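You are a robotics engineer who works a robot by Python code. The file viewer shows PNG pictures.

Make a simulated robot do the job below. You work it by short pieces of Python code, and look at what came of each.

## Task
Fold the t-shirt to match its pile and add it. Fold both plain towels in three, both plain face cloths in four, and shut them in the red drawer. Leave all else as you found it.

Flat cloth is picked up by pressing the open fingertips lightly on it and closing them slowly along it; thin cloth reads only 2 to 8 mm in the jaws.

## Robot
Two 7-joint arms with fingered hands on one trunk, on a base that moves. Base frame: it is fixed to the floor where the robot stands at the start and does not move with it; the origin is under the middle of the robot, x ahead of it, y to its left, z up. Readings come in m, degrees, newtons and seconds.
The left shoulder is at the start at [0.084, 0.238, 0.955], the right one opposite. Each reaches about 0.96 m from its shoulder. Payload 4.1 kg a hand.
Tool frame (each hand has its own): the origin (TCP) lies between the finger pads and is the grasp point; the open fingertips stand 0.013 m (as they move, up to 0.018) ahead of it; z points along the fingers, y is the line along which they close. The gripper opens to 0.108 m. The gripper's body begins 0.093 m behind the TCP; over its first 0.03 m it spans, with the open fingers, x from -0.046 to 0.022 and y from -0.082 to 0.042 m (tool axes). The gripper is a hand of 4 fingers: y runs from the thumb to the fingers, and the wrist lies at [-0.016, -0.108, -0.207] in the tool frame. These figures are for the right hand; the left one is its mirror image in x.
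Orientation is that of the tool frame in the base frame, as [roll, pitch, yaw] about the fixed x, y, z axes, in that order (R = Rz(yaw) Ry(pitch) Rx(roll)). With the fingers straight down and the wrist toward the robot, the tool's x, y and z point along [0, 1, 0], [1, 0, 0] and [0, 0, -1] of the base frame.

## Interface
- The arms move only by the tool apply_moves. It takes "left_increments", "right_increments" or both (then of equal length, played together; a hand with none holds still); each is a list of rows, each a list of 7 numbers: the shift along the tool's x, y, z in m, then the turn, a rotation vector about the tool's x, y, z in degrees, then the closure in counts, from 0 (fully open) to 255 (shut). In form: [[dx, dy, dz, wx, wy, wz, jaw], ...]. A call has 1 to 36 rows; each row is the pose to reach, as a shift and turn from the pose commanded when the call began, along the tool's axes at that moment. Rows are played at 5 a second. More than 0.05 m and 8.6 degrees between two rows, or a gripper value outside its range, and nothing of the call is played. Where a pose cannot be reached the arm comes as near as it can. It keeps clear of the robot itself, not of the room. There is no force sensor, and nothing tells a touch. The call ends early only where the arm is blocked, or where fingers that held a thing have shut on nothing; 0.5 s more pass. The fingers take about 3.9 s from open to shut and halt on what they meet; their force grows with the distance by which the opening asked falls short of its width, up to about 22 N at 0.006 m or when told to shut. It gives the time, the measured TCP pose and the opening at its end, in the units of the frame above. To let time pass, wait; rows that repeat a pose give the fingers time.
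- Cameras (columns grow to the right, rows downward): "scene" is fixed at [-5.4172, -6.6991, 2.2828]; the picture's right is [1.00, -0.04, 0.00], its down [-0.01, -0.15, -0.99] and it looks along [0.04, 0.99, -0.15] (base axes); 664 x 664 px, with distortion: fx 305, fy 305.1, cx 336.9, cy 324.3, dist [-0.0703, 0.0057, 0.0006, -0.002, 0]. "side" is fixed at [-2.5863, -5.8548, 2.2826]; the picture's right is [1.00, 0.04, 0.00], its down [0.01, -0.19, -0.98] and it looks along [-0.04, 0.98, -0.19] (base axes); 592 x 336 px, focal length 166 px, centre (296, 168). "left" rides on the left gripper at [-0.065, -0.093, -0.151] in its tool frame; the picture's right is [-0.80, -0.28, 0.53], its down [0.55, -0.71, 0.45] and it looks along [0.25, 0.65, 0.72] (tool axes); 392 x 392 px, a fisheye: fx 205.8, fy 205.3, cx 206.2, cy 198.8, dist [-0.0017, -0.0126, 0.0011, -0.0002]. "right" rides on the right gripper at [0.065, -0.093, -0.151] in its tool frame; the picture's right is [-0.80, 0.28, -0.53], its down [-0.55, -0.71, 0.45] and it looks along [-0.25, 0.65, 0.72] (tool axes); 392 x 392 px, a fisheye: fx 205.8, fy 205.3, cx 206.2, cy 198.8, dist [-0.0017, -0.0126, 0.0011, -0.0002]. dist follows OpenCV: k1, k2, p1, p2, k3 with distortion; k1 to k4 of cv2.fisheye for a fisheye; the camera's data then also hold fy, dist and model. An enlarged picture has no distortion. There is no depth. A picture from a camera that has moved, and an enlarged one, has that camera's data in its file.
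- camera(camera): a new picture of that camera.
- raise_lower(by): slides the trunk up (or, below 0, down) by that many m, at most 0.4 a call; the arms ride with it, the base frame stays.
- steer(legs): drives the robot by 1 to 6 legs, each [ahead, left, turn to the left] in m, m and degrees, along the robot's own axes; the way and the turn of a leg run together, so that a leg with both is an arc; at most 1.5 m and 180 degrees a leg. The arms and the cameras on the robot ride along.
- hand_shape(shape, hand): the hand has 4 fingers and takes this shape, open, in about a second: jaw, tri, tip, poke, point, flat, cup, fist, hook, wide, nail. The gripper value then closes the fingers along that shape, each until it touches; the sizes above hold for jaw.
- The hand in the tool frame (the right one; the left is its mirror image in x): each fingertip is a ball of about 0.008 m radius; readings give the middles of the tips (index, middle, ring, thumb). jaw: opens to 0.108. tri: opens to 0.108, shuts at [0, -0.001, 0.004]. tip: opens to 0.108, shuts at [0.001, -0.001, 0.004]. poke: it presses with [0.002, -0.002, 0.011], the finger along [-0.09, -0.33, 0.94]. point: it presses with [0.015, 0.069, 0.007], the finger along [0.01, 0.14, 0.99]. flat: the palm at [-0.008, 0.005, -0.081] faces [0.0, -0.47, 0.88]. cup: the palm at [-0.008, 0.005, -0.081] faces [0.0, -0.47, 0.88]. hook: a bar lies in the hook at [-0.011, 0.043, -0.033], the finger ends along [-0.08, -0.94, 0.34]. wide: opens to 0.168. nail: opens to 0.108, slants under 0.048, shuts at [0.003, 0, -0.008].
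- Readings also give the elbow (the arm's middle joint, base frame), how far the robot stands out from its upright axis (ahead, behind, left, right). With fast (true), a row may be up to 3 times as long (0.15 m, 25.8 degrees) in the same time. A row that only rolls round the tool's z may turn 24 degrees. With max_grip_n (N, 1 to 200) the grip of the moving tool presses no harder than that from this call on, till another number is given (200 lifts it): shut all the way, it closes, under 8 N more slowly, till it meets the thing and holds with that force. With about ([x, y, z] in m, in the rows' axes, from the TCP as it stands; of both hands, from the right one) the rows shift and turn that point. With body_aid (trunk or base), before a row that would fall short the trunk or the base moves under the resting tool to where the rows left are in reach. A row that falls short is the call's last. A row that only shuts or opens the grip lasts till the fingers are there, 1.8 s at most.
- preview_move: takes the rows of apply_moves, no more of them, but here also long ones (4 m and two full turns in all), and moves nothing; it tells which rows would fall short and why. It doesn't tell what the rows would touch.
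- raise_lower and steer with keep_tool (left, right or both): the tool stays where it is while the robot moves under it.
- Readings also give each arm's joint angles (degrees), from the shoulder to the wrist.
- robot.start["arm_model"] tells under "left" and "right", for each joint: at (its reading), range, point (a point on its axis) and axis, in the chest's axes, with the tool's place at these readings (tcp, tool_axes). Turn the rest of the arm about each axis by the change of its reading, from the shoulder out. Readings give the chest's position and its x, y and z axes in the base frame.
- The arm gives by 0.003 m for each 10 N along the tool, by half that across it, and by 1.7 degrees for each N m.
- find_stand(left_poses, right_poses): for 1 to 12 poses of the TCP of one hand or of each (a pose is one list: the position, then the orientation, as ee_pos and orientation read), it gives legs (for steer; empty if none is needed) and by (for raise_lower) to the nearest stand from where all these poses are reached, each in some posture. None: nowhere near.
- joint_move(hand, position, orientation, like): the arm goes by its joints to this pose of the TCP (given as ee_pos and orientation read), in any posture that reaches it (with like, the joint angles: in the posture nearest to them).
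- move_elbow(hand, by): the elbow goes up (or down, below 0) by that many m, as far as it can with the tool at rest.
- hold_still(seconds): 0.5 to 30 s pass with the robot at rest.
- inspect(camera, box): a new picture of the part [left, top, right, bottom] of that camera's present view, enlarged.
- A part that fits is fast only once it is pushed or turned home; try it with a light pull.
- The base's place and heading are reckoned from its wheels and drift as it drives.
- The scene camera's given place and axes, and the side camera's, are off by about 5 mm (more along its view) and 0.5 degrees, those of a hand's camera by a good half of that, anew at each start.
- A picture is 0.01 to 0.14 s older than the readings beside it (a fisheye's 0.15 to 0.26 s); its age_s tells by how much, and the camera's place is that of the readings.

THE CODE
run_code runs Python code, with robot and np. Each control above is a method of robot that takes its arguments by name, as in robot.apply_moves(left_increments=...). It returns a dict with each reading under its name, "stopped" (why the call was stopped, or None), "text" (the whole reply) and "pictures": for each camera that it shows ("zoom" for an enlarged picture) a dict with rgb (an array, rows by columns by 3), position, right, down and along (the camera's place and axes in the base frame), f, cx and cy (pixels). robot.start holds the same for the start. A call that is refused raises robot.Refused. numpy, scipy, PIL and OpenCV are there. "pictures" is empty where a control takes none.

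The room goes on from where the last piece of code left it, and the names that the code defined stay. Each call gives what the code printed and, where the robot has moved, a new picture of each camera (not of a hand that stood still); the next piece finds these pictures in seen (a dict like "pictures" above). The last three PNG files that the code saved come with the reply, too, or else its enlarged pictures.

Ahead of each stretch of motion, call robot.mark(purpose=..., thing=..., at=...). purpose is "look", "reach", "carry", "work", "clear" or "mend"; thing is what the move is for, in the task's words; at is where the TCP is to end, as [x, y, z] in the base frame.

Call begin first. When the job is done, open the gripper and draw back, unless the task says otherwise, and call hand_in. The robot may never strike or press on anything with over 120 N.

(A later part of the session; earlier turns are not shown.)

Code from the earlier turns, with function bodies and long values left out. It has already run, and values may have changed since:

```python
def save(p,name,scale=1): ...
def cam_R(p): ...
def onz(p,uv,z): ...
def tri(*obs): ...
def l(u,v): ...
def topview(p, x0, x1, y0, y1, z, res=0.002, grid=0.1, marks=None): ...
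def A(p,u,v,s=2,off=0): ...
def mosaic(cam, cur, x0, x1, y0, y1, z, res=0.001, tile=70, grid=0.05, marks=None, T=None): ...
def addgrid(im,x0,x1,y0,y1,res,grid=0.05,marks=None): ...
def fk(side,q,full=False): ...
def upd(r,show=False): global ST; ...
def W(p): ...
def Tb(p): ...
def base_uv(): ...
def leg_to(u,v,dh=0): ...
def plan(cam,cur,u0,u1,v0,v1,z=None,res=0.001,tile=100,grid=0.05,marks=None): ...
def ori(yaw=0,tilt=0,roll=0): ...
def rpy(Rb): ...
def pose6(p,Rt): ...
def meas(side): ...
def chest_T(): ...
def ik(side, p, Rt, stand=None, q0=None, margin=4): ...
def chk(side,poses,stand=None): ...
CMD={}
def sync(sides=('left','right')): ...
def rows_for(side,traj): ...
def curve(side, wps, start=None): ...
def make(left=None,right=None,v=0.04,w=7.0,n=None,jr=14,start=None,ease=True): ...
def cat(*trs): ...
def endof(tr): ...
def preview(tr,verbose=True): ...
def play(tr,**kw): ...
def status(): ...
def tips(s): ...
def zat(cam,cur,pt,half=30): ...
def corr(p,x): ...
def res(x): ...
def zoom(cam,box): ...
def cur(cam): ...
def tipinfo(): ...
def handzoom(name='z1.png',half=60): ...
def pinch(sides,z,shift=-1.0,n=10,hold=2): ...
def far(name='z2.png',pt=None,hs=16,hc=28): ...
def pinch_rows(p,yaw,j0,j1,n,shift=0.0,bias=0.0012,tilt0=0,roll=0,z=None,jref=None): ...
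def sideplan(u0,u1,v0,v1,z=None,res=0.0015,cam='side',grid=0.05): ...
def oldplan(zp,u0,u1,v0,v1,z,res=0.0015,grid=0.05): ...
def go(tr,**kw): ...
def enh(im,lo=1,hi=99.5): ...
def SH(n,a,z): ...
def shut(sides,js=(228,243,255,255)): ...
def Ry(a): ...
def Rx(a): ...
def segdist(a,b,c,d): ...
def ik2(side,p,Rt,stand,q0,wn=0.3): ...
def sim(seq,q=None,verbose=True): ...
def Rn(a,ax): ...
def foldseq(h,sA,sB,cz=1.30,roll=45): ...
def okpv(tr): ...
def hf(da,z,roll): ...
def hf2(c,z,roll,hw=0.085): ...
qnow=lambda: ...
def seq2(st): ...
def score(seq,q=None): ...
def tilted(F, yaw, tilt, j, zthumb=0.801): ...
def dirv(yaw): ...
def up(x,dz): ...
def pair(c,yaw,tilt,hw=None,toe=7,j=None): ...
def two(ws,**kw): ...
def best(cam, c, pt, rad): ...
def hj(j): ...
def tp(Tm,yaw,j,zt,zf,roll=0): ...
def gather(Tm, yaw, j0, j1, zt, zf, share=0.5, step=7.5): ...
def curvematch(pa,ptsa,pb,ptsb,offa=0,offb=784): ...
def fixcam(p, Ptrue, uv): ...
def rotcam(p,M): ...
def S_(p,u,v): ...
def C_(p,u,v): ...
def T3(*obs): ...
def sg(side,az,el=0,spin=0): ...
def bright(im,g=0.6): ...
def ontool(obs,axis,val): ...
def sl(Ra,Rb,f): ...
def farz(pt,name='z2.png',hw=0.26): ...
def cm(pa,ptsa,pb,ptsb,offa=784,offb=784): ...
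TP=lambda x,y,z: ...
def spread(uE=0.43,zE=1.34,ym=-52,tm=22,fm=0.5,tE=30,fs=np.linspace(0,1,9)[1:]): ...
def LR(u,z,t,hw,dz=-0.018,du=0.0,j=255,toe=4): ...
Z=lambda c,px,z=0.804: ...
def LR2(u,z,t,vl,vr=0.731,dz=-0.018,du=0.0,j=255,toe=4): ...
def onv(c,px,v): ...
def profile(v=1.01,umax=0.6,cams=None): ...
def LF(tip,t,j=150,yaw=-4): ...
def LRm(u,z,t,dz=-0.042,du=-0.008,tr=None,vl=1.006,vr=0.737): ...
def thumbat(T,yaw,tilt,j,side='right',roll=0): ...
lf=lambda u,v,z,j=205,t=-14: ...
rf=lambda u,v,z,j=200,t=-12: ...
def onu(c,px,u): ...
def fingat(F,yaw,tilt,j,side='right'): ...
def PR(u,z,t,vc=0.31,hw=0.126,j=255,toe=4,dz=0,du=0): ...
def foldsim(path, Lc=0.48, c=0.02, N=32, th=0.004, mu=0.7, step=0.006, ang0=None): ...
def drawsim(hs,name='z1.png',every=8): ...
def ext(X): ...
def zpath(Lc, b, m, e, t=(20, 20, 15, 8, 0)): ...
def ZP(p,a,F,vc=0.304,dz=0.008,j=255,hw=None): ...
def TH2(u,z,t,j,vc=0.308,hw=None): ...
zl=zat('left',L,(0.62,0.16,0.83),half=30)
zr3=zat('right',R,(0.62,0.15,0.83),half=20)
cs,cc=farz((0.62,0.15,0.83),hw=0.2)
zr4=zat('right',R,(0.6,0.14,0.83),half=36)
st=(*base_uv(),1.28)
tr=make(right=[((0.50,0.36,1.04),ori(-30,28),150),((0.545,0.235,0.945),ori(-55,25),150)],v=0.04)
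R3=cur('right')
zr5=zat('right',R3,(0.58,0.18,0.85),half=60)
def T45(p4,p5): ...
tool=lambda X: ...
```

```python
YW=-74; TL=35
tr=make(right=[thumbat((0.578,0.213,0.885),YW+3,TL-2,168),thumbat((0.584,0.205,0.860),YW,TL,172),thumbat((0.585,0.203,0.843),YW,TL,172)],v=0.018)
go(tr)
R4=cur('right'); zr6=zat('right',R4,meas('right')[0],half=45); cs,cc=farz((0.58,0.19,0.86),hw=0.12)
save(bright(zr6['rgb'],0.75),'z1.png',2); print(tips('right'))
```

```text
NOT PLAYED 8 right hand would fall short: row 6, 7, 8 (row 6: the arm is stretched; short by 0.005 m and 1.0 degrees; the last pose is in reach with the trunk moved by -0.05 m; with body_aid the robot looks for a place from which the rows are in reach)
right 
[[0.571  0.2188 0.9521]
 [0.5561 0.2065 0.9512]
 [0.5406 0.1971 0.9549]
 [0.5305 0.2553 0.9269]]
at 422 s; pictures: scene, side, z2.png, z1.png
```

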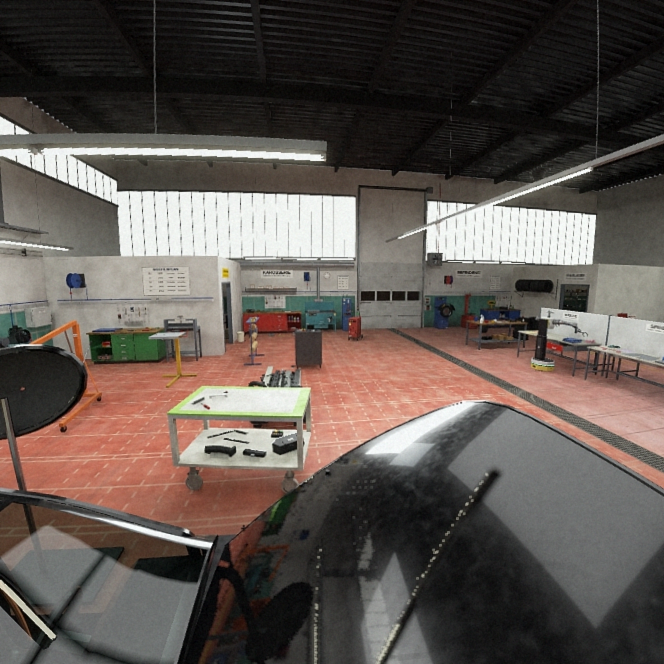

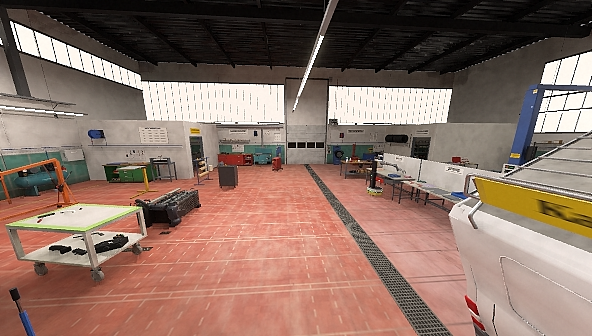

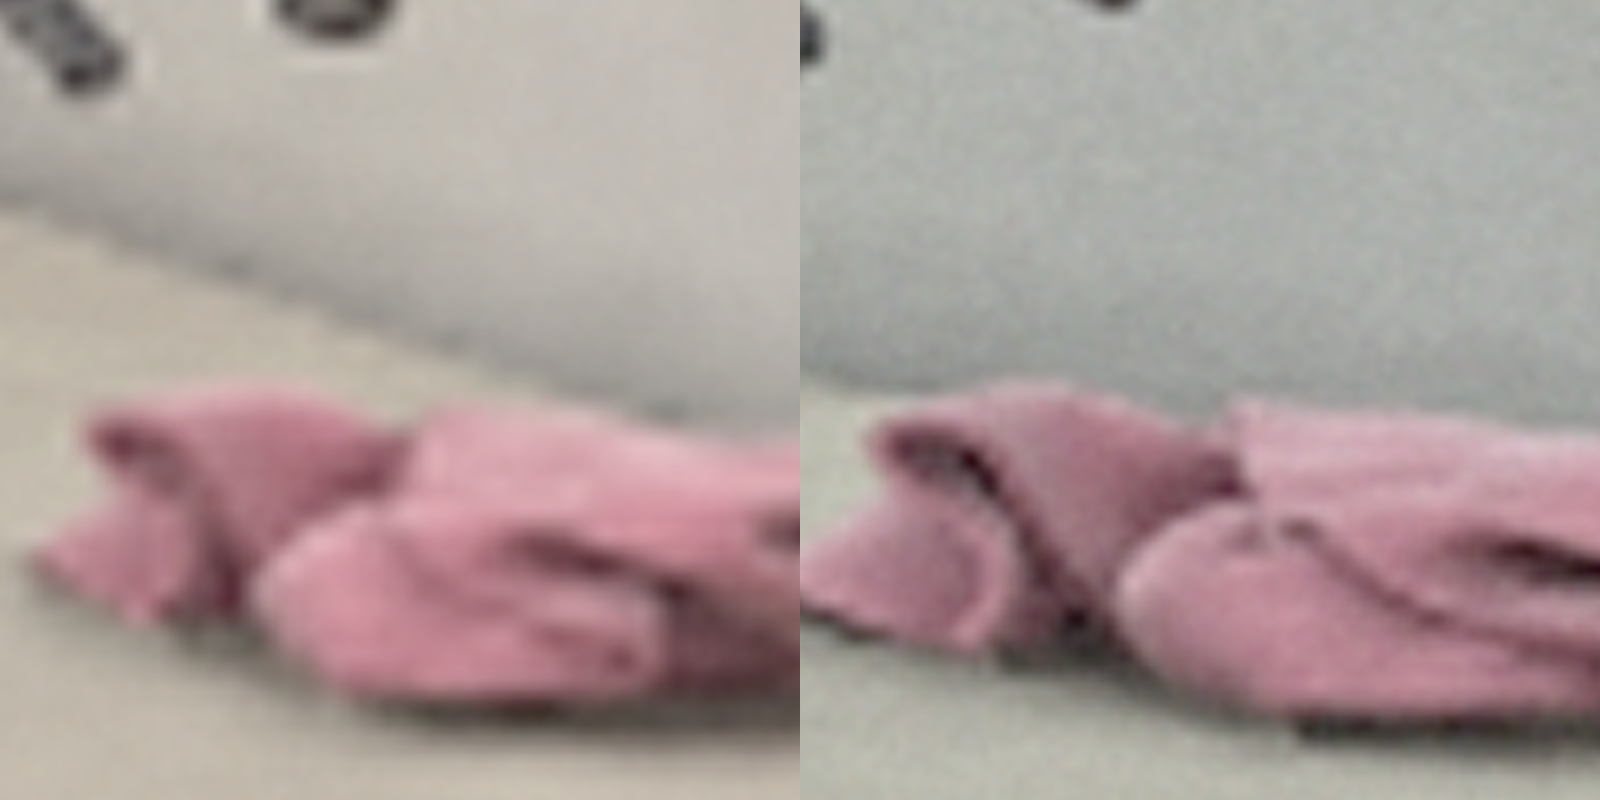

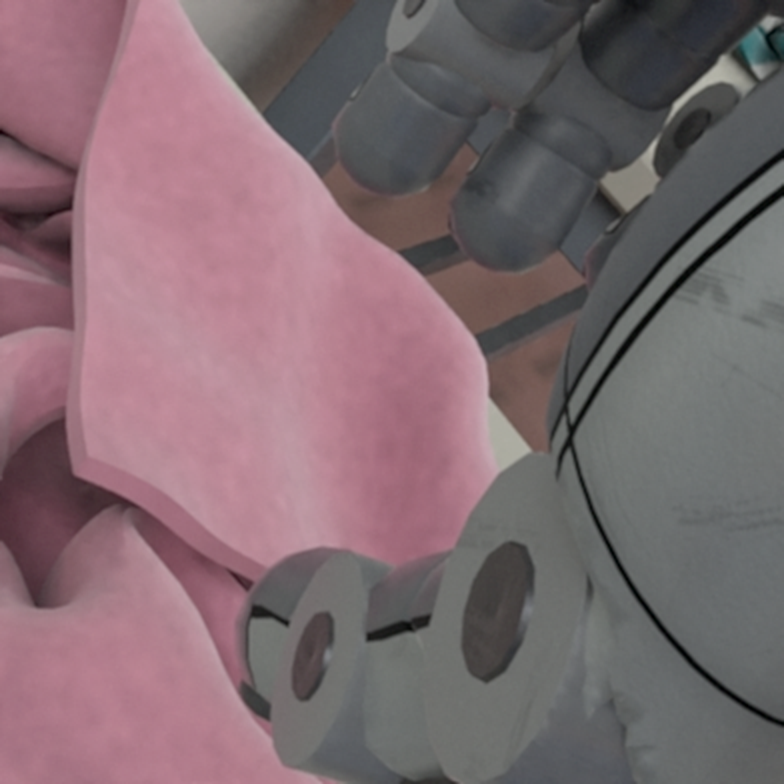

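```python
YW=-72; TL=35
fin=thumbat((0.583,0.174,0.845),YW,TL,255); pre=thumbat((0.585,0.176,0.843),YW,TL,172)
for ch in (1.28,1.22): sim([((*base_uv(),ch),None,pre),((*base_uv(),ch),None,fin)],q=qnow())
r=upd(robot.raise_lower(by=-0.055)); sync()
tr=make(right=[thumbat((0.572,0.219,0.874),YW+5,TL-3,168),thumbat((0.584,0.205,0.860),YW,TL,172),thumbat((0.585,0.203,0.843),YW,TL,172)],v=0.016)
go(tr)
R4=cur('right'); zr6=zat('right',R4,meas('right')[0],half=45); cs,cc=farz((0.58,0.19,0.86),hw=0.12)
save(bright(zr6['rgb'],0.75),'z1.png',2); print(tips('right'))
```

```text
R e0.011 [  67   28 -143   28   64  -58  133] elb[0.2  0.39 1.14]
 R e0.006 [  66   26 -143   28   65  -60  134] elb[0.2  0.4  1.13]
 R e0.000 [  64   36 -101   34   31  -71  122] elb[0.2  0.35 1.09]
 R e0.000 [ 62  37 -98  39  27 -75 123] elb[0.19 0.34 1.09]
left t=425 [0.388  0.9455 1.0448] err [ 0.0005  0.0004 -0.0008] 0.0deg gap 0.0437 q [ 54.  77. -73. 133.   0. -53.  92.] elb [0.03 1.3  1.21]
right t=425 [0.5932 0.1852 0.8593] err [ 0.     -0.0002 -0.0008] 0.3deg gap 0.0359 q [ 64.  35. -99.  36.  29. -75. 123.] elb [0.2  0.36 1.1 ]
[[0.6078 0.1659 0.8705]
 [0.5912 0.1599 0.8698]
 [0.5736 0.1564 0.8738]
 [0.5856 0.2031 0.8423]]
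at 425 s; pictures: scene, right, left, side, z2.png, z1.png
```

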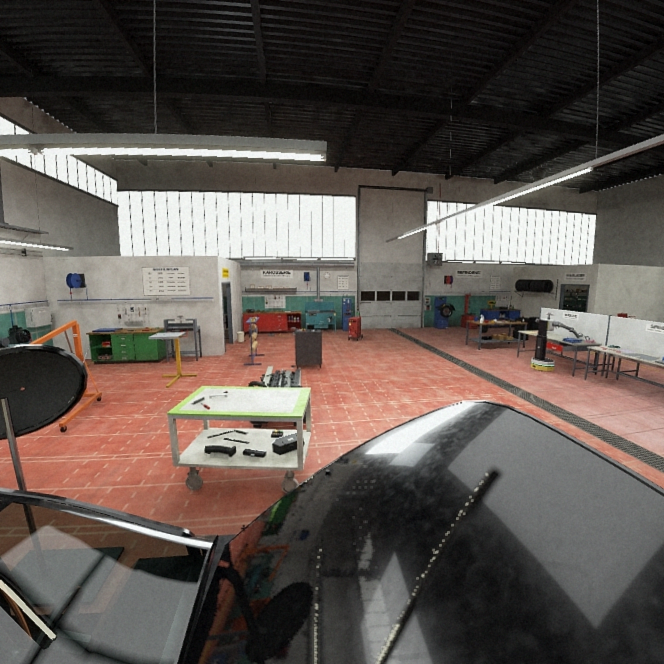

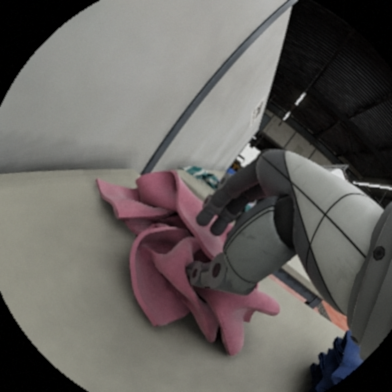

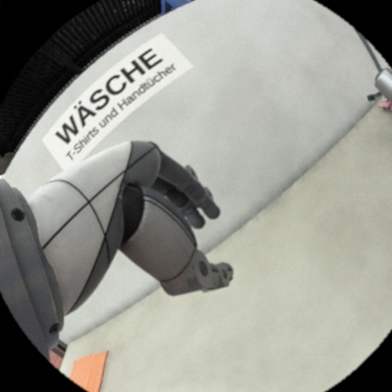

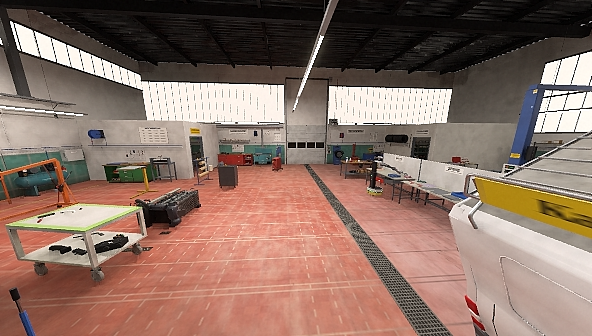

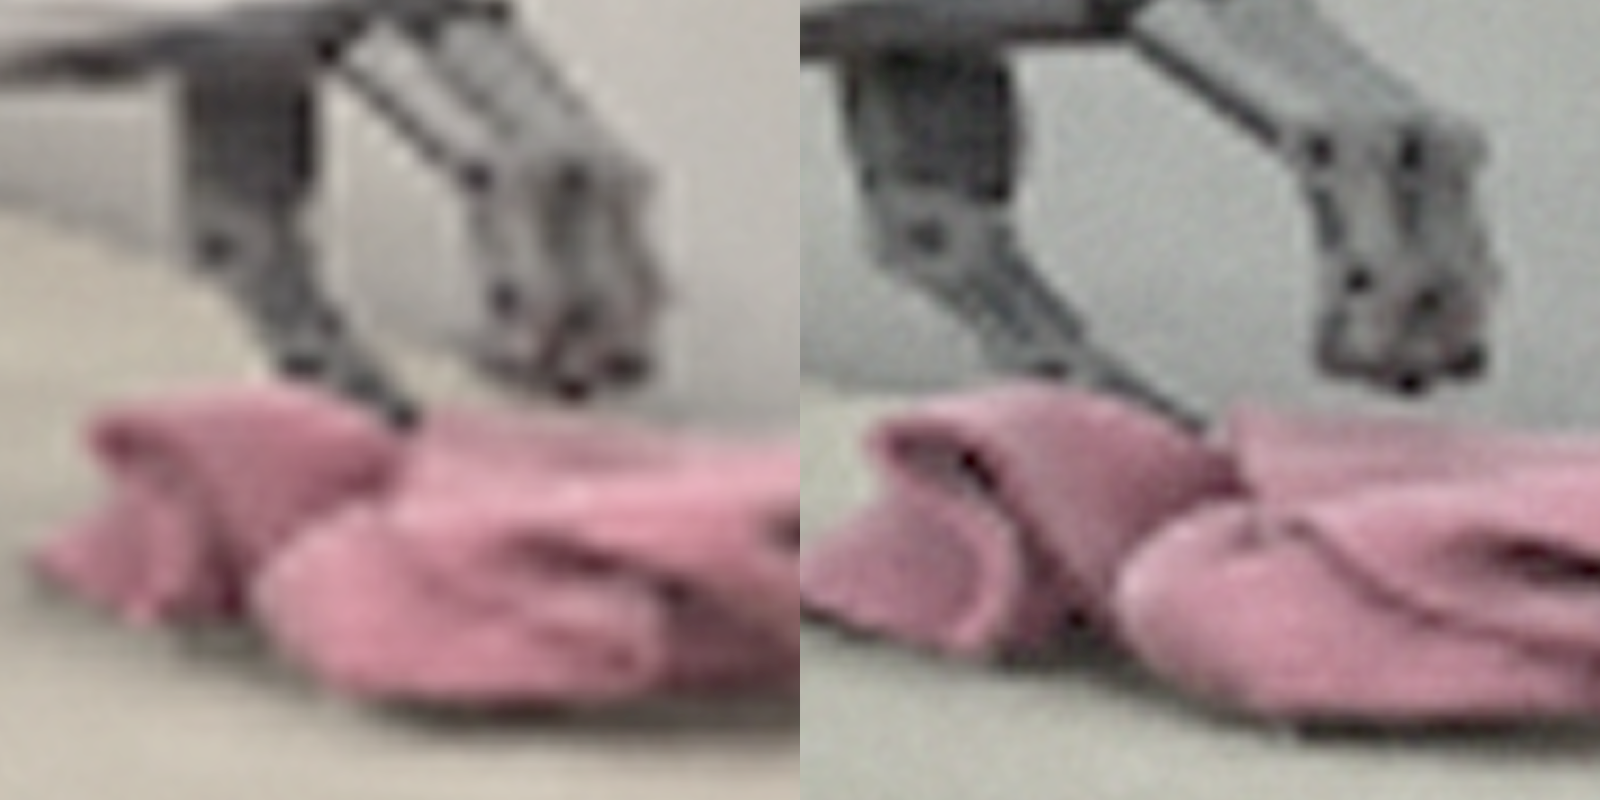

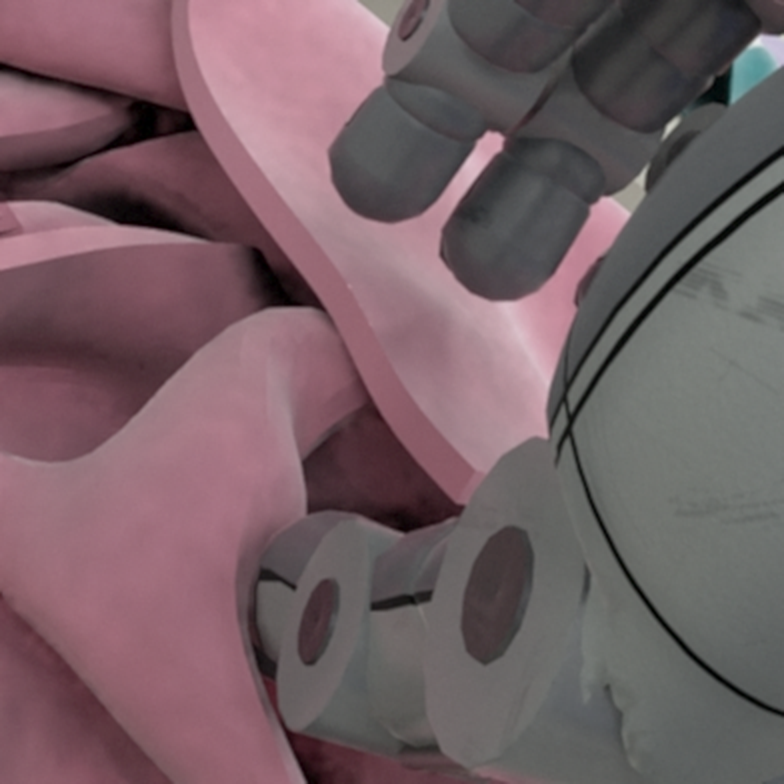

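```python
print(T3(A(zr6,472,498),A(zr5,1205,325,off=784)))
t1=make(right=[thumbat((0.585,0.19,0.8405),YW,TL,175),thumbat((0.584,0.176,0.8405),YW,TL,182)],v=0.006)
t2=make(right=[thumbat((0.584,0.174,0.843),YW,TL,215),thumbat((0.584,0.174,0.846),YW,TL,255)],v=0.005,jr=12,start=endof(t1),ease=False)
tr=cat(t1,t2); tr={s:x+[x[-1]]*3 for s,x in tr.items()}
go(tr); tipinfo()
R4=cur('right'); zr7=zat('right',R4,meas('right')[0],half=45)
save(bright(zr7['rgb'],0.75),'z1.png',2)
```

```text
(array([0.58 , 0.196, 0.858]), [0.0011, 0.0011])
left t=429 [0.388  0.9454 1.0448] err [ 0.0005  0.0003 -0.0008] 0.0deg gap 0.0437 q [ 54.  77. -73. 134.   0. -53.  92.] elb [0.03 1.3  1.21]
right t=429 [0.5851 0.1686 0.8516] err [-0.0004 -0.0008 -0.0014] 0.3deg gap 0.0057 q [  63.   37. -101.   38.   30.  -74.  124.] elb [0.19 0.34 1.1 ]
left tips z [1.0483 1.0477 1.0511 1.0194] tool [ 0.0297  0.0038  0.0298  0.0045  0.0306  0.001  -0.0306  0.0025]
right tips z [0.8474 0.8457 0.8458 0.8383] tool [ 0.0126  0.0042  0.0098  0.0042  0.0055  0.0011 -0.0069  0.0016]
at 429 s; pictures: scene, right, side, z1.png
```

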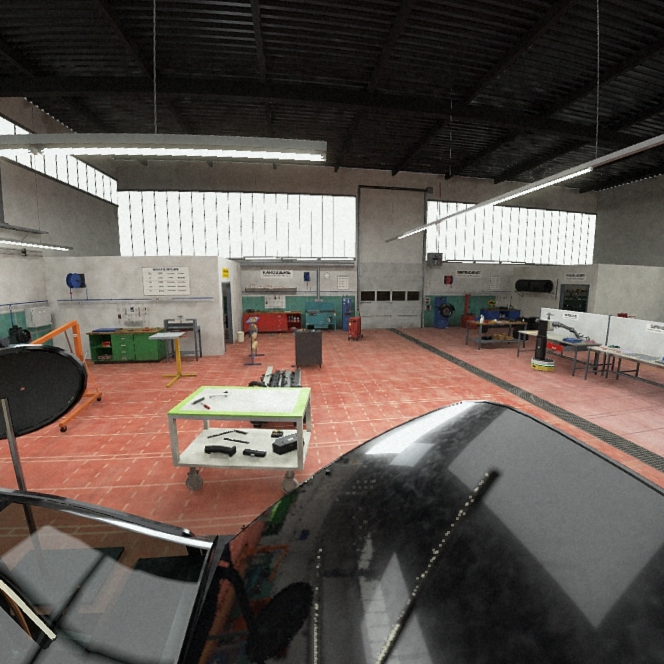

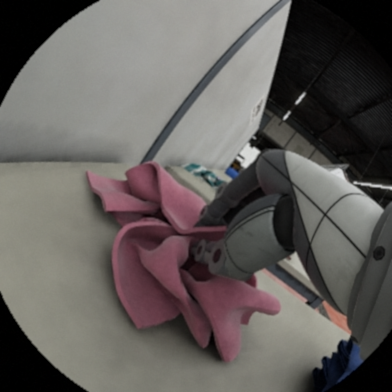

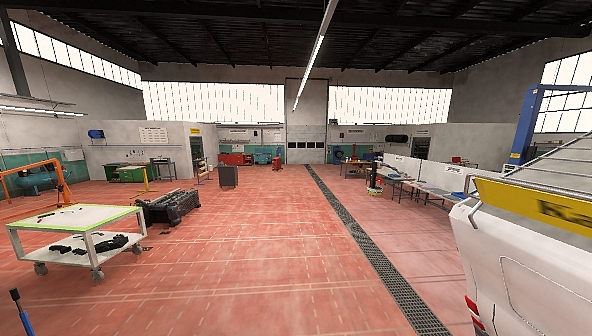

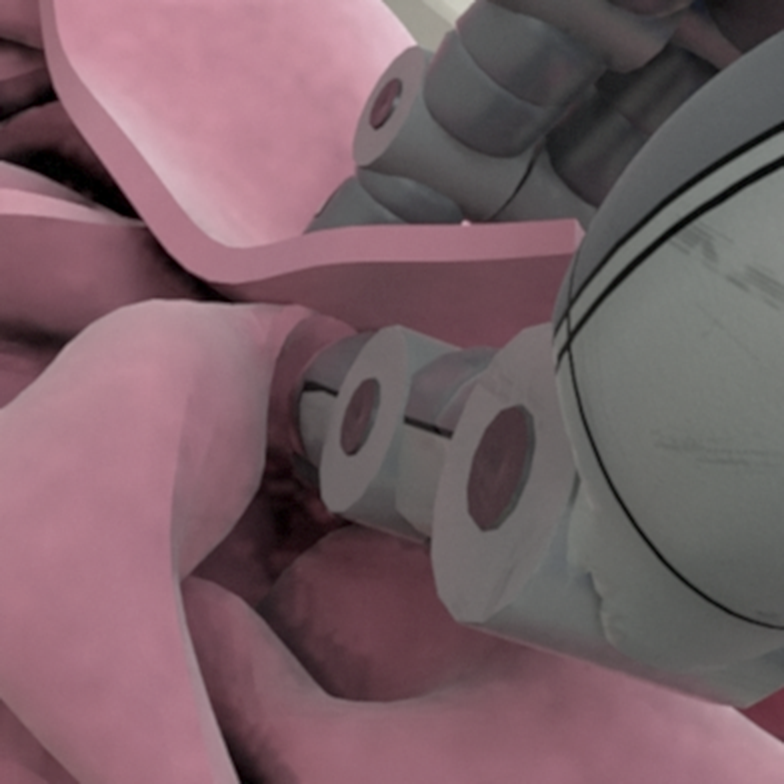

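```python
robot.mark(purpose='carry',thing='pink towel',at=[float(x) for x in W((0.58,0.2,1.40))])
tr=make(right=[((0.587,0.17,0.90),ori(YW,30),255),((0.59,0.18,1.05),ori(-60,22),255),((0.585,0.20,1.30),ori(-35,20),255)],v=0.035)
go(tr); tipinfo()
r=upd(robot.raise_lower(by=0.10)); sync(); status()
R4=cur('right'); zr7=zat('right',R4,meas('right')[0],half=60)
save(bright(zr7['rgb'],0.75),'z1.png',2); cs,cc=farz((0.58,0.2,1.12),hw=0.36)
```

```text
left t=433 [0.3883 0.9449 1.0447] err [ 0.0008 -0.0002 -0.0009] 0.0deg gap 0.0437 q [ 54.  77. -73. 133.   0. -53.  92.] elb [0.03 1.3  1.21]
right t=433 [0.5825 0.1991 1.2989] err [-0.0025 -0.0009 -0.0011] 0.2deg gap 0.0003 q [ 96.  73. -83.  77.  56. -68.  67.] elb [0.1  0.22 1.36]
left tips z [1.0482 1.0476 1.051  1.0193] tool [ 0.0297  0.0038  0.0298  0.0045  0.0306  0.001  -0.0306  0.0025]
right tips z [1.2905 1.2905 1.2919 1.2874] tool [ 0.0088  0.0037  0.0089  0.0037  0.0022 -0.0003 -0.0061  0.0015]
left t=434 [0.389  0.9446 1.1436] err [0. 0. 0.] 0.0deg gap 0.0437 q [ 54.  77. -74. 133.   0. -53.  92.] elb [0.03 1.3  1.31]
right t=434 [0.5839 0.1983 1.3975] err [0. 0. 0.] 0.0deg gap 0.0003 q [ 97.  73. -84.  77.  56. -68.  67.] elb [0.1  0.22 1.46]
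at 435 s; pictures: scene, right, left, side, z1.png, z2.png
```

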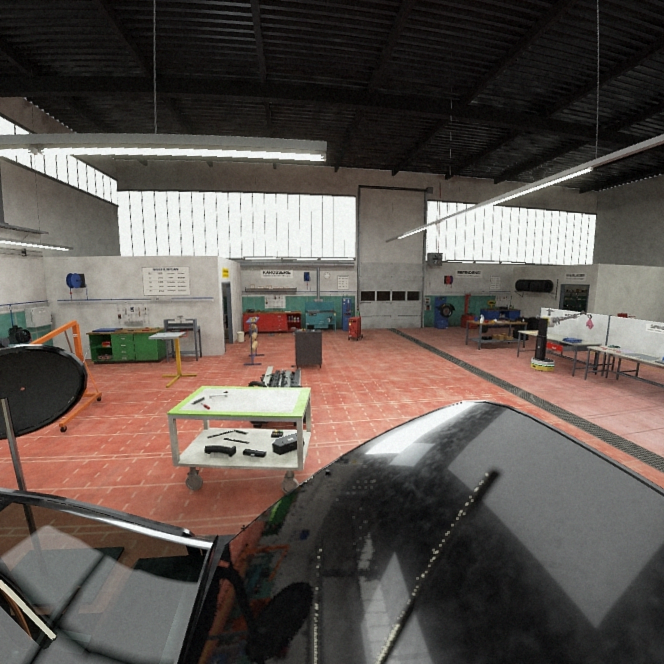

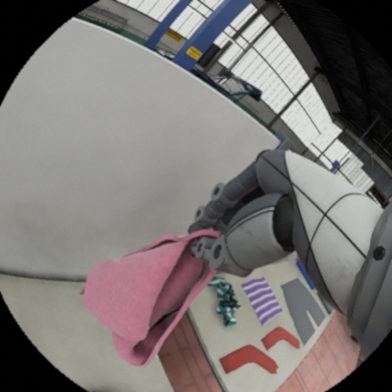

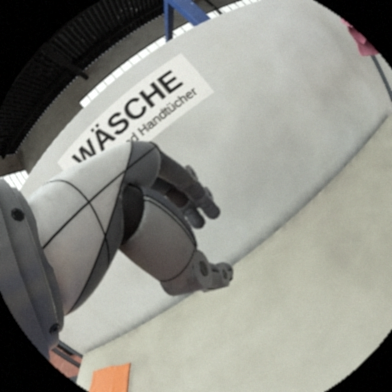

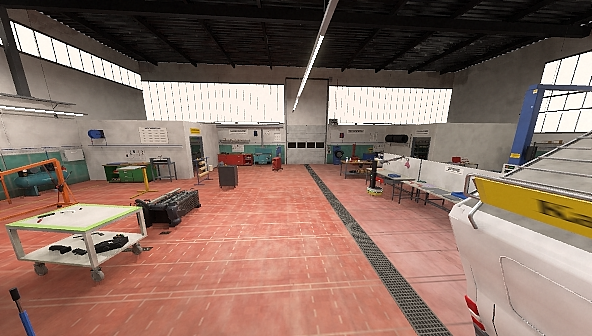

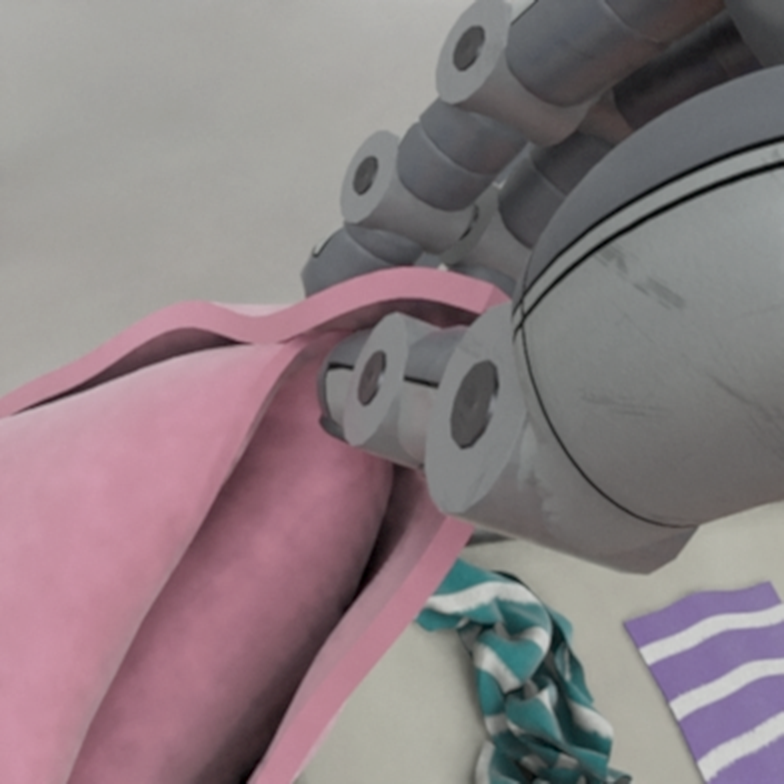

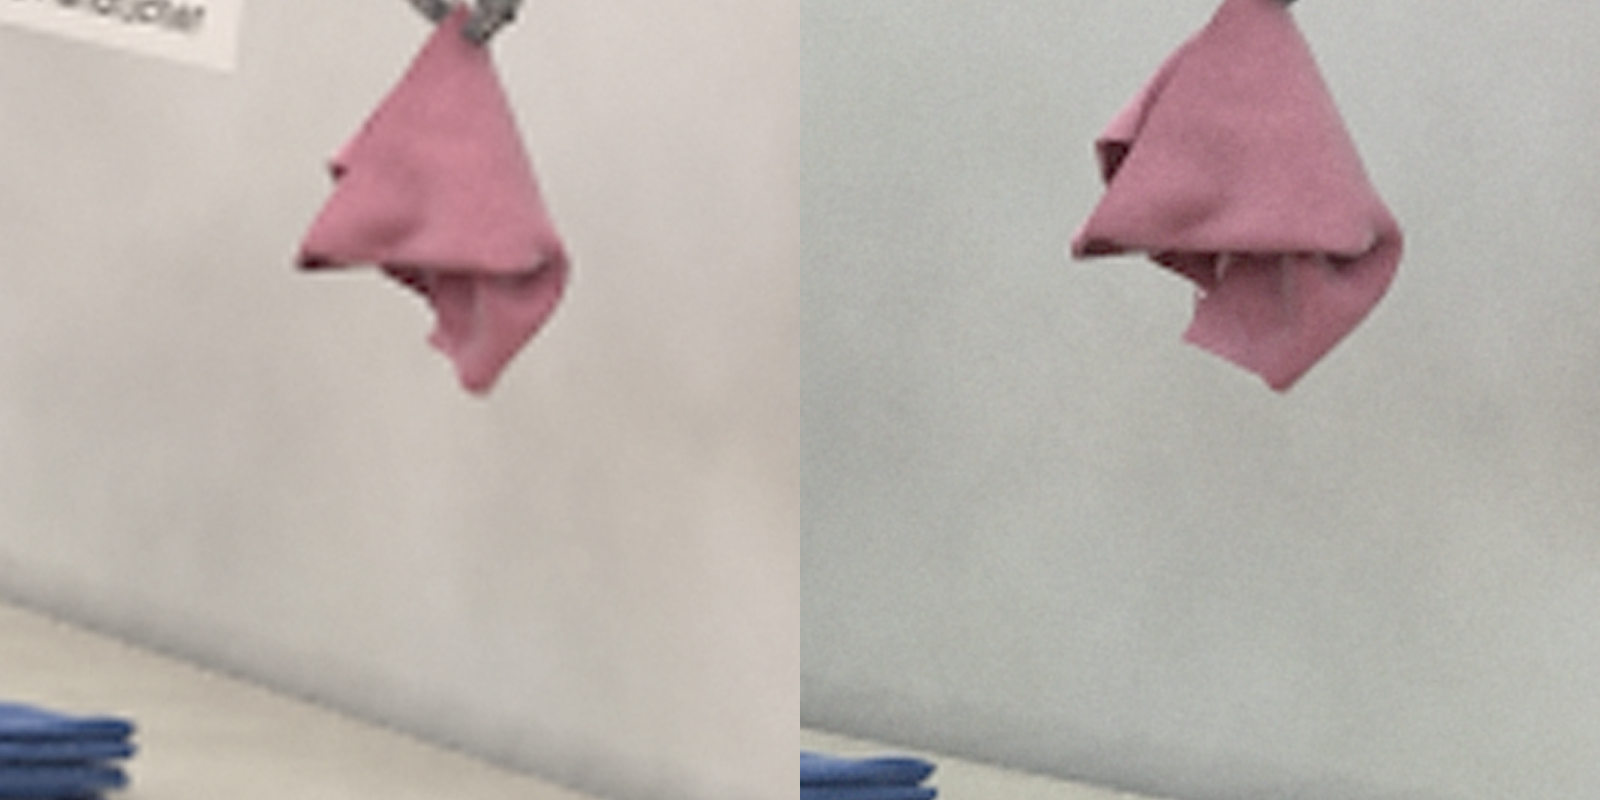

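```python
robot.mark(purpose='carry',thing='pink towel',at=[float(x) for x in W((0.52,0.66,1.39))])
st=(*base_uv(),1.325)
Rp=(np.array([0.52,0.66,1.39]),ori(40,20),255); Lp=(np.array([0.36,0.84,1.13]),sg('left',-40,-10),150)
print(np.round(sg('left',-40,-10),2)); 
w,q=sim([(st,Lp,Rp)],q=qnow())
tr=two([(((0.37,0.91,1.14),sl(CMD['left'][1],Lp[1],0.5),150),((0.58,0.43,1.40),ori(0,20),255)),(Lp,Rp)],v=0.035)
print(okpv(tr))
```

```text
[[-0.13  0.64  0.75]
 [ 0.11  0.77 -0.63]
 [-0.98  0.   -0.17]]
 L e0.000 [ 14  30 -45 127 -36 -65 146] elb[-0.04  1.13  1.  ] R e0.000 [ 94  57 -66  97  80 -49  31] elb[0.18 0.29 1.45] d=0.44
(True, 'every row is in reach\nleft ')
at 435 s; pictures: scene, side
```

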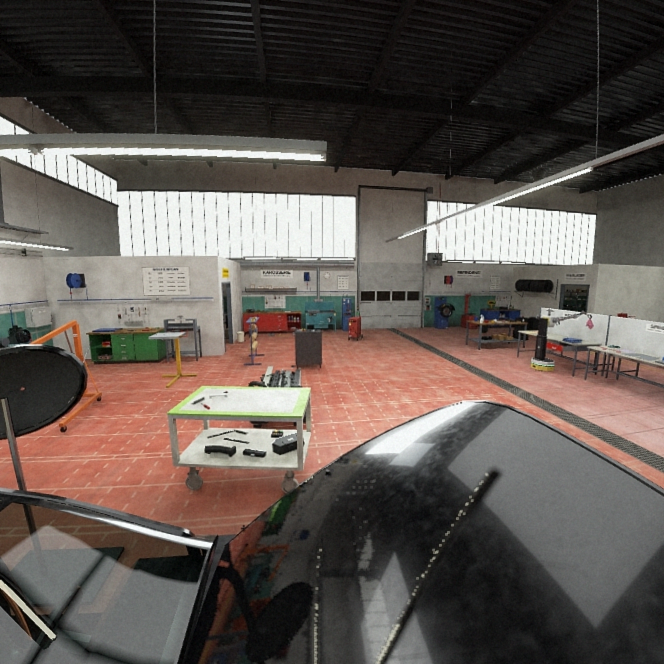

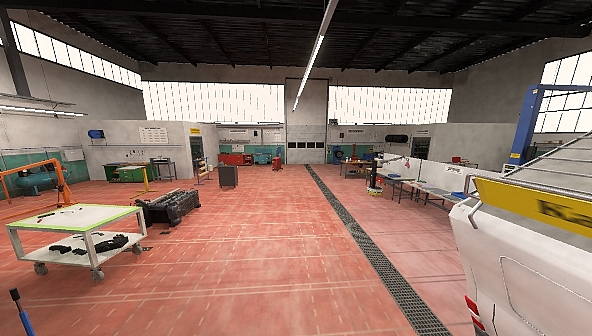

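```python
go(tr)
L=cur('left'); R=cur('right')
zl=zat('left',L,(0.52,0.66,1.22),half=85); zr=zat('right',R,(0.52,0.66,1.30),half=90)
save(bright(np.hstack([zl['rgb'],zr['rgb']]),0.8),'z1.png',2); cs,cc=farz((0.52,0.66,1.2),hw=0.28)
```

```text
left t=442 [0.359  0.8406 1.1314] err [-0.001   0.0006  0.0014] 0.2deg gap 0.0437 q [ 16.  33. -48. 128. -36. -67. 150.] elb [-0.03  1.15  1.01]
right t=442 [0.5195 0.6606 1.3915] err [-0.0005  0.0006  0.0015] 0.2deg gap 0.0 q [ 99.  59. -72.  98.  82. -46.  33.] elb [0.17 0.29 1.47]
at 443 s; pictures: scene, right, left, side, z1.png, z2.png
```

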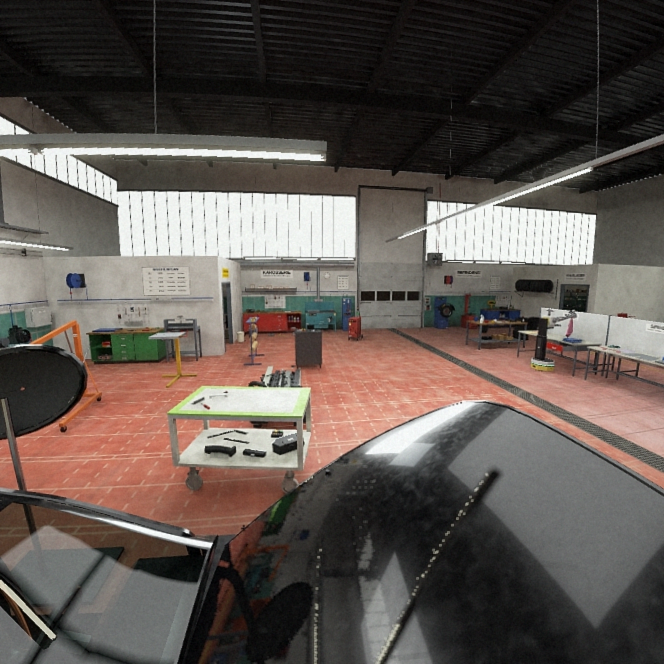

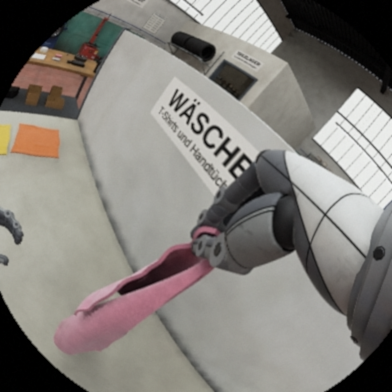

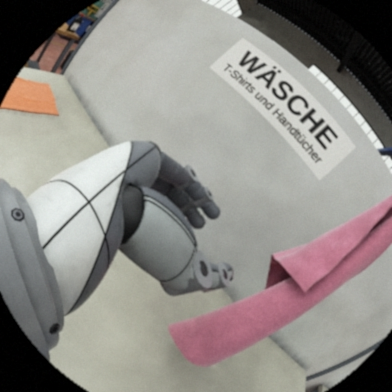

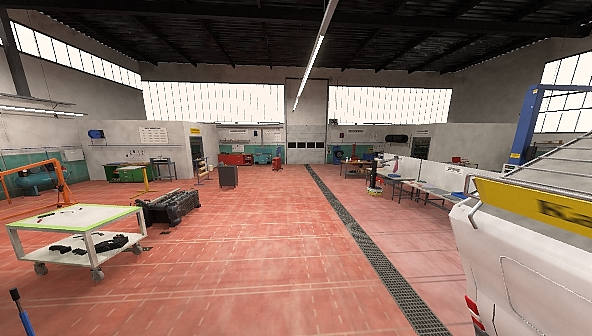

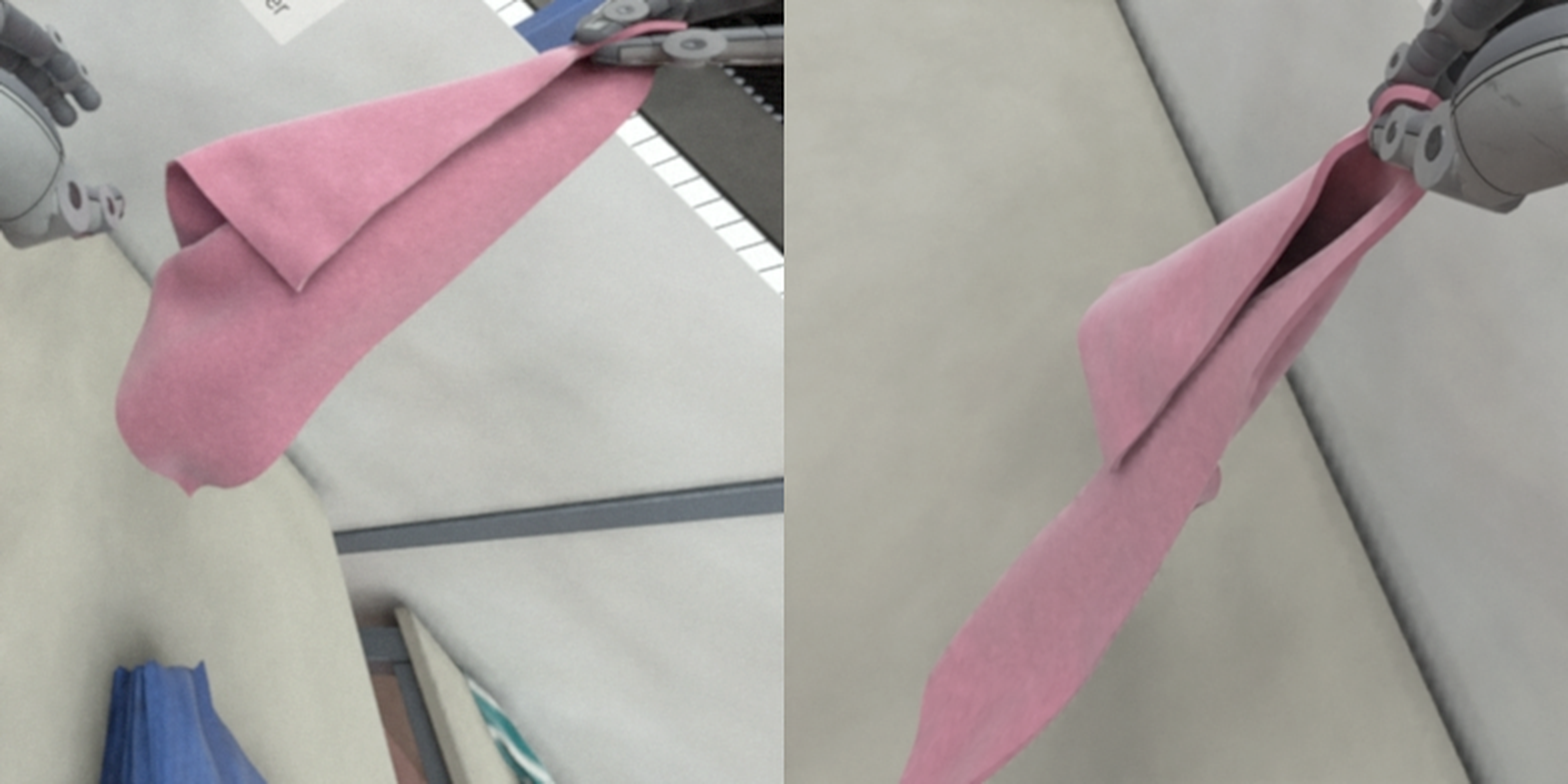

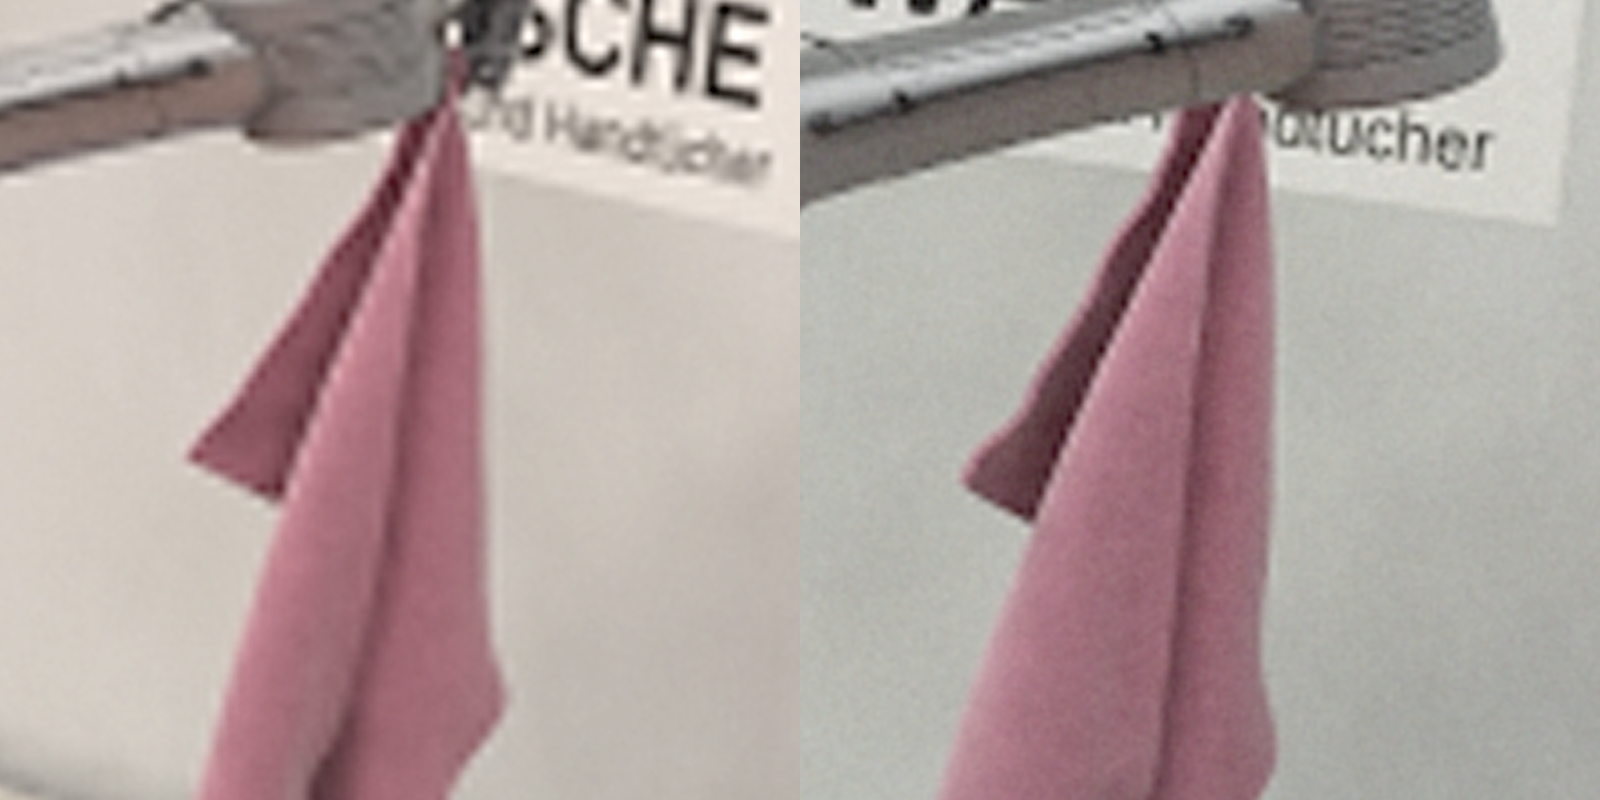

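```python
L=cur('left'); R=cur('right')
print('C4',T3(A(zl,298,292),A(zr,1116,470,off=784)),T3(A(zl,298,292),A(zr,1116,470,off=784),(cs,(188,461)),(cc,(962,480))))
zl=zat('left',L,(0.46,0.68,1.17),half=50); zr=zat('right',R,(0.47,0.68,1.2),half=55)
save(bright(np.hstack([zl['rgb'],zr['rgb']]),0.8),'z1.png',2);cs,cc=farz((0.50,0.66,1.12),hw=0.33)
```

```text
C4 (array([0.486, 0.62 , 1.129]), [0.0039, 0.0039]) (array([0.428, 0.664, 1.159]), [0.0128, 0.0642, 0.0278, 0.0324])
at 447 s; pictures: z1.png, z2.png
```

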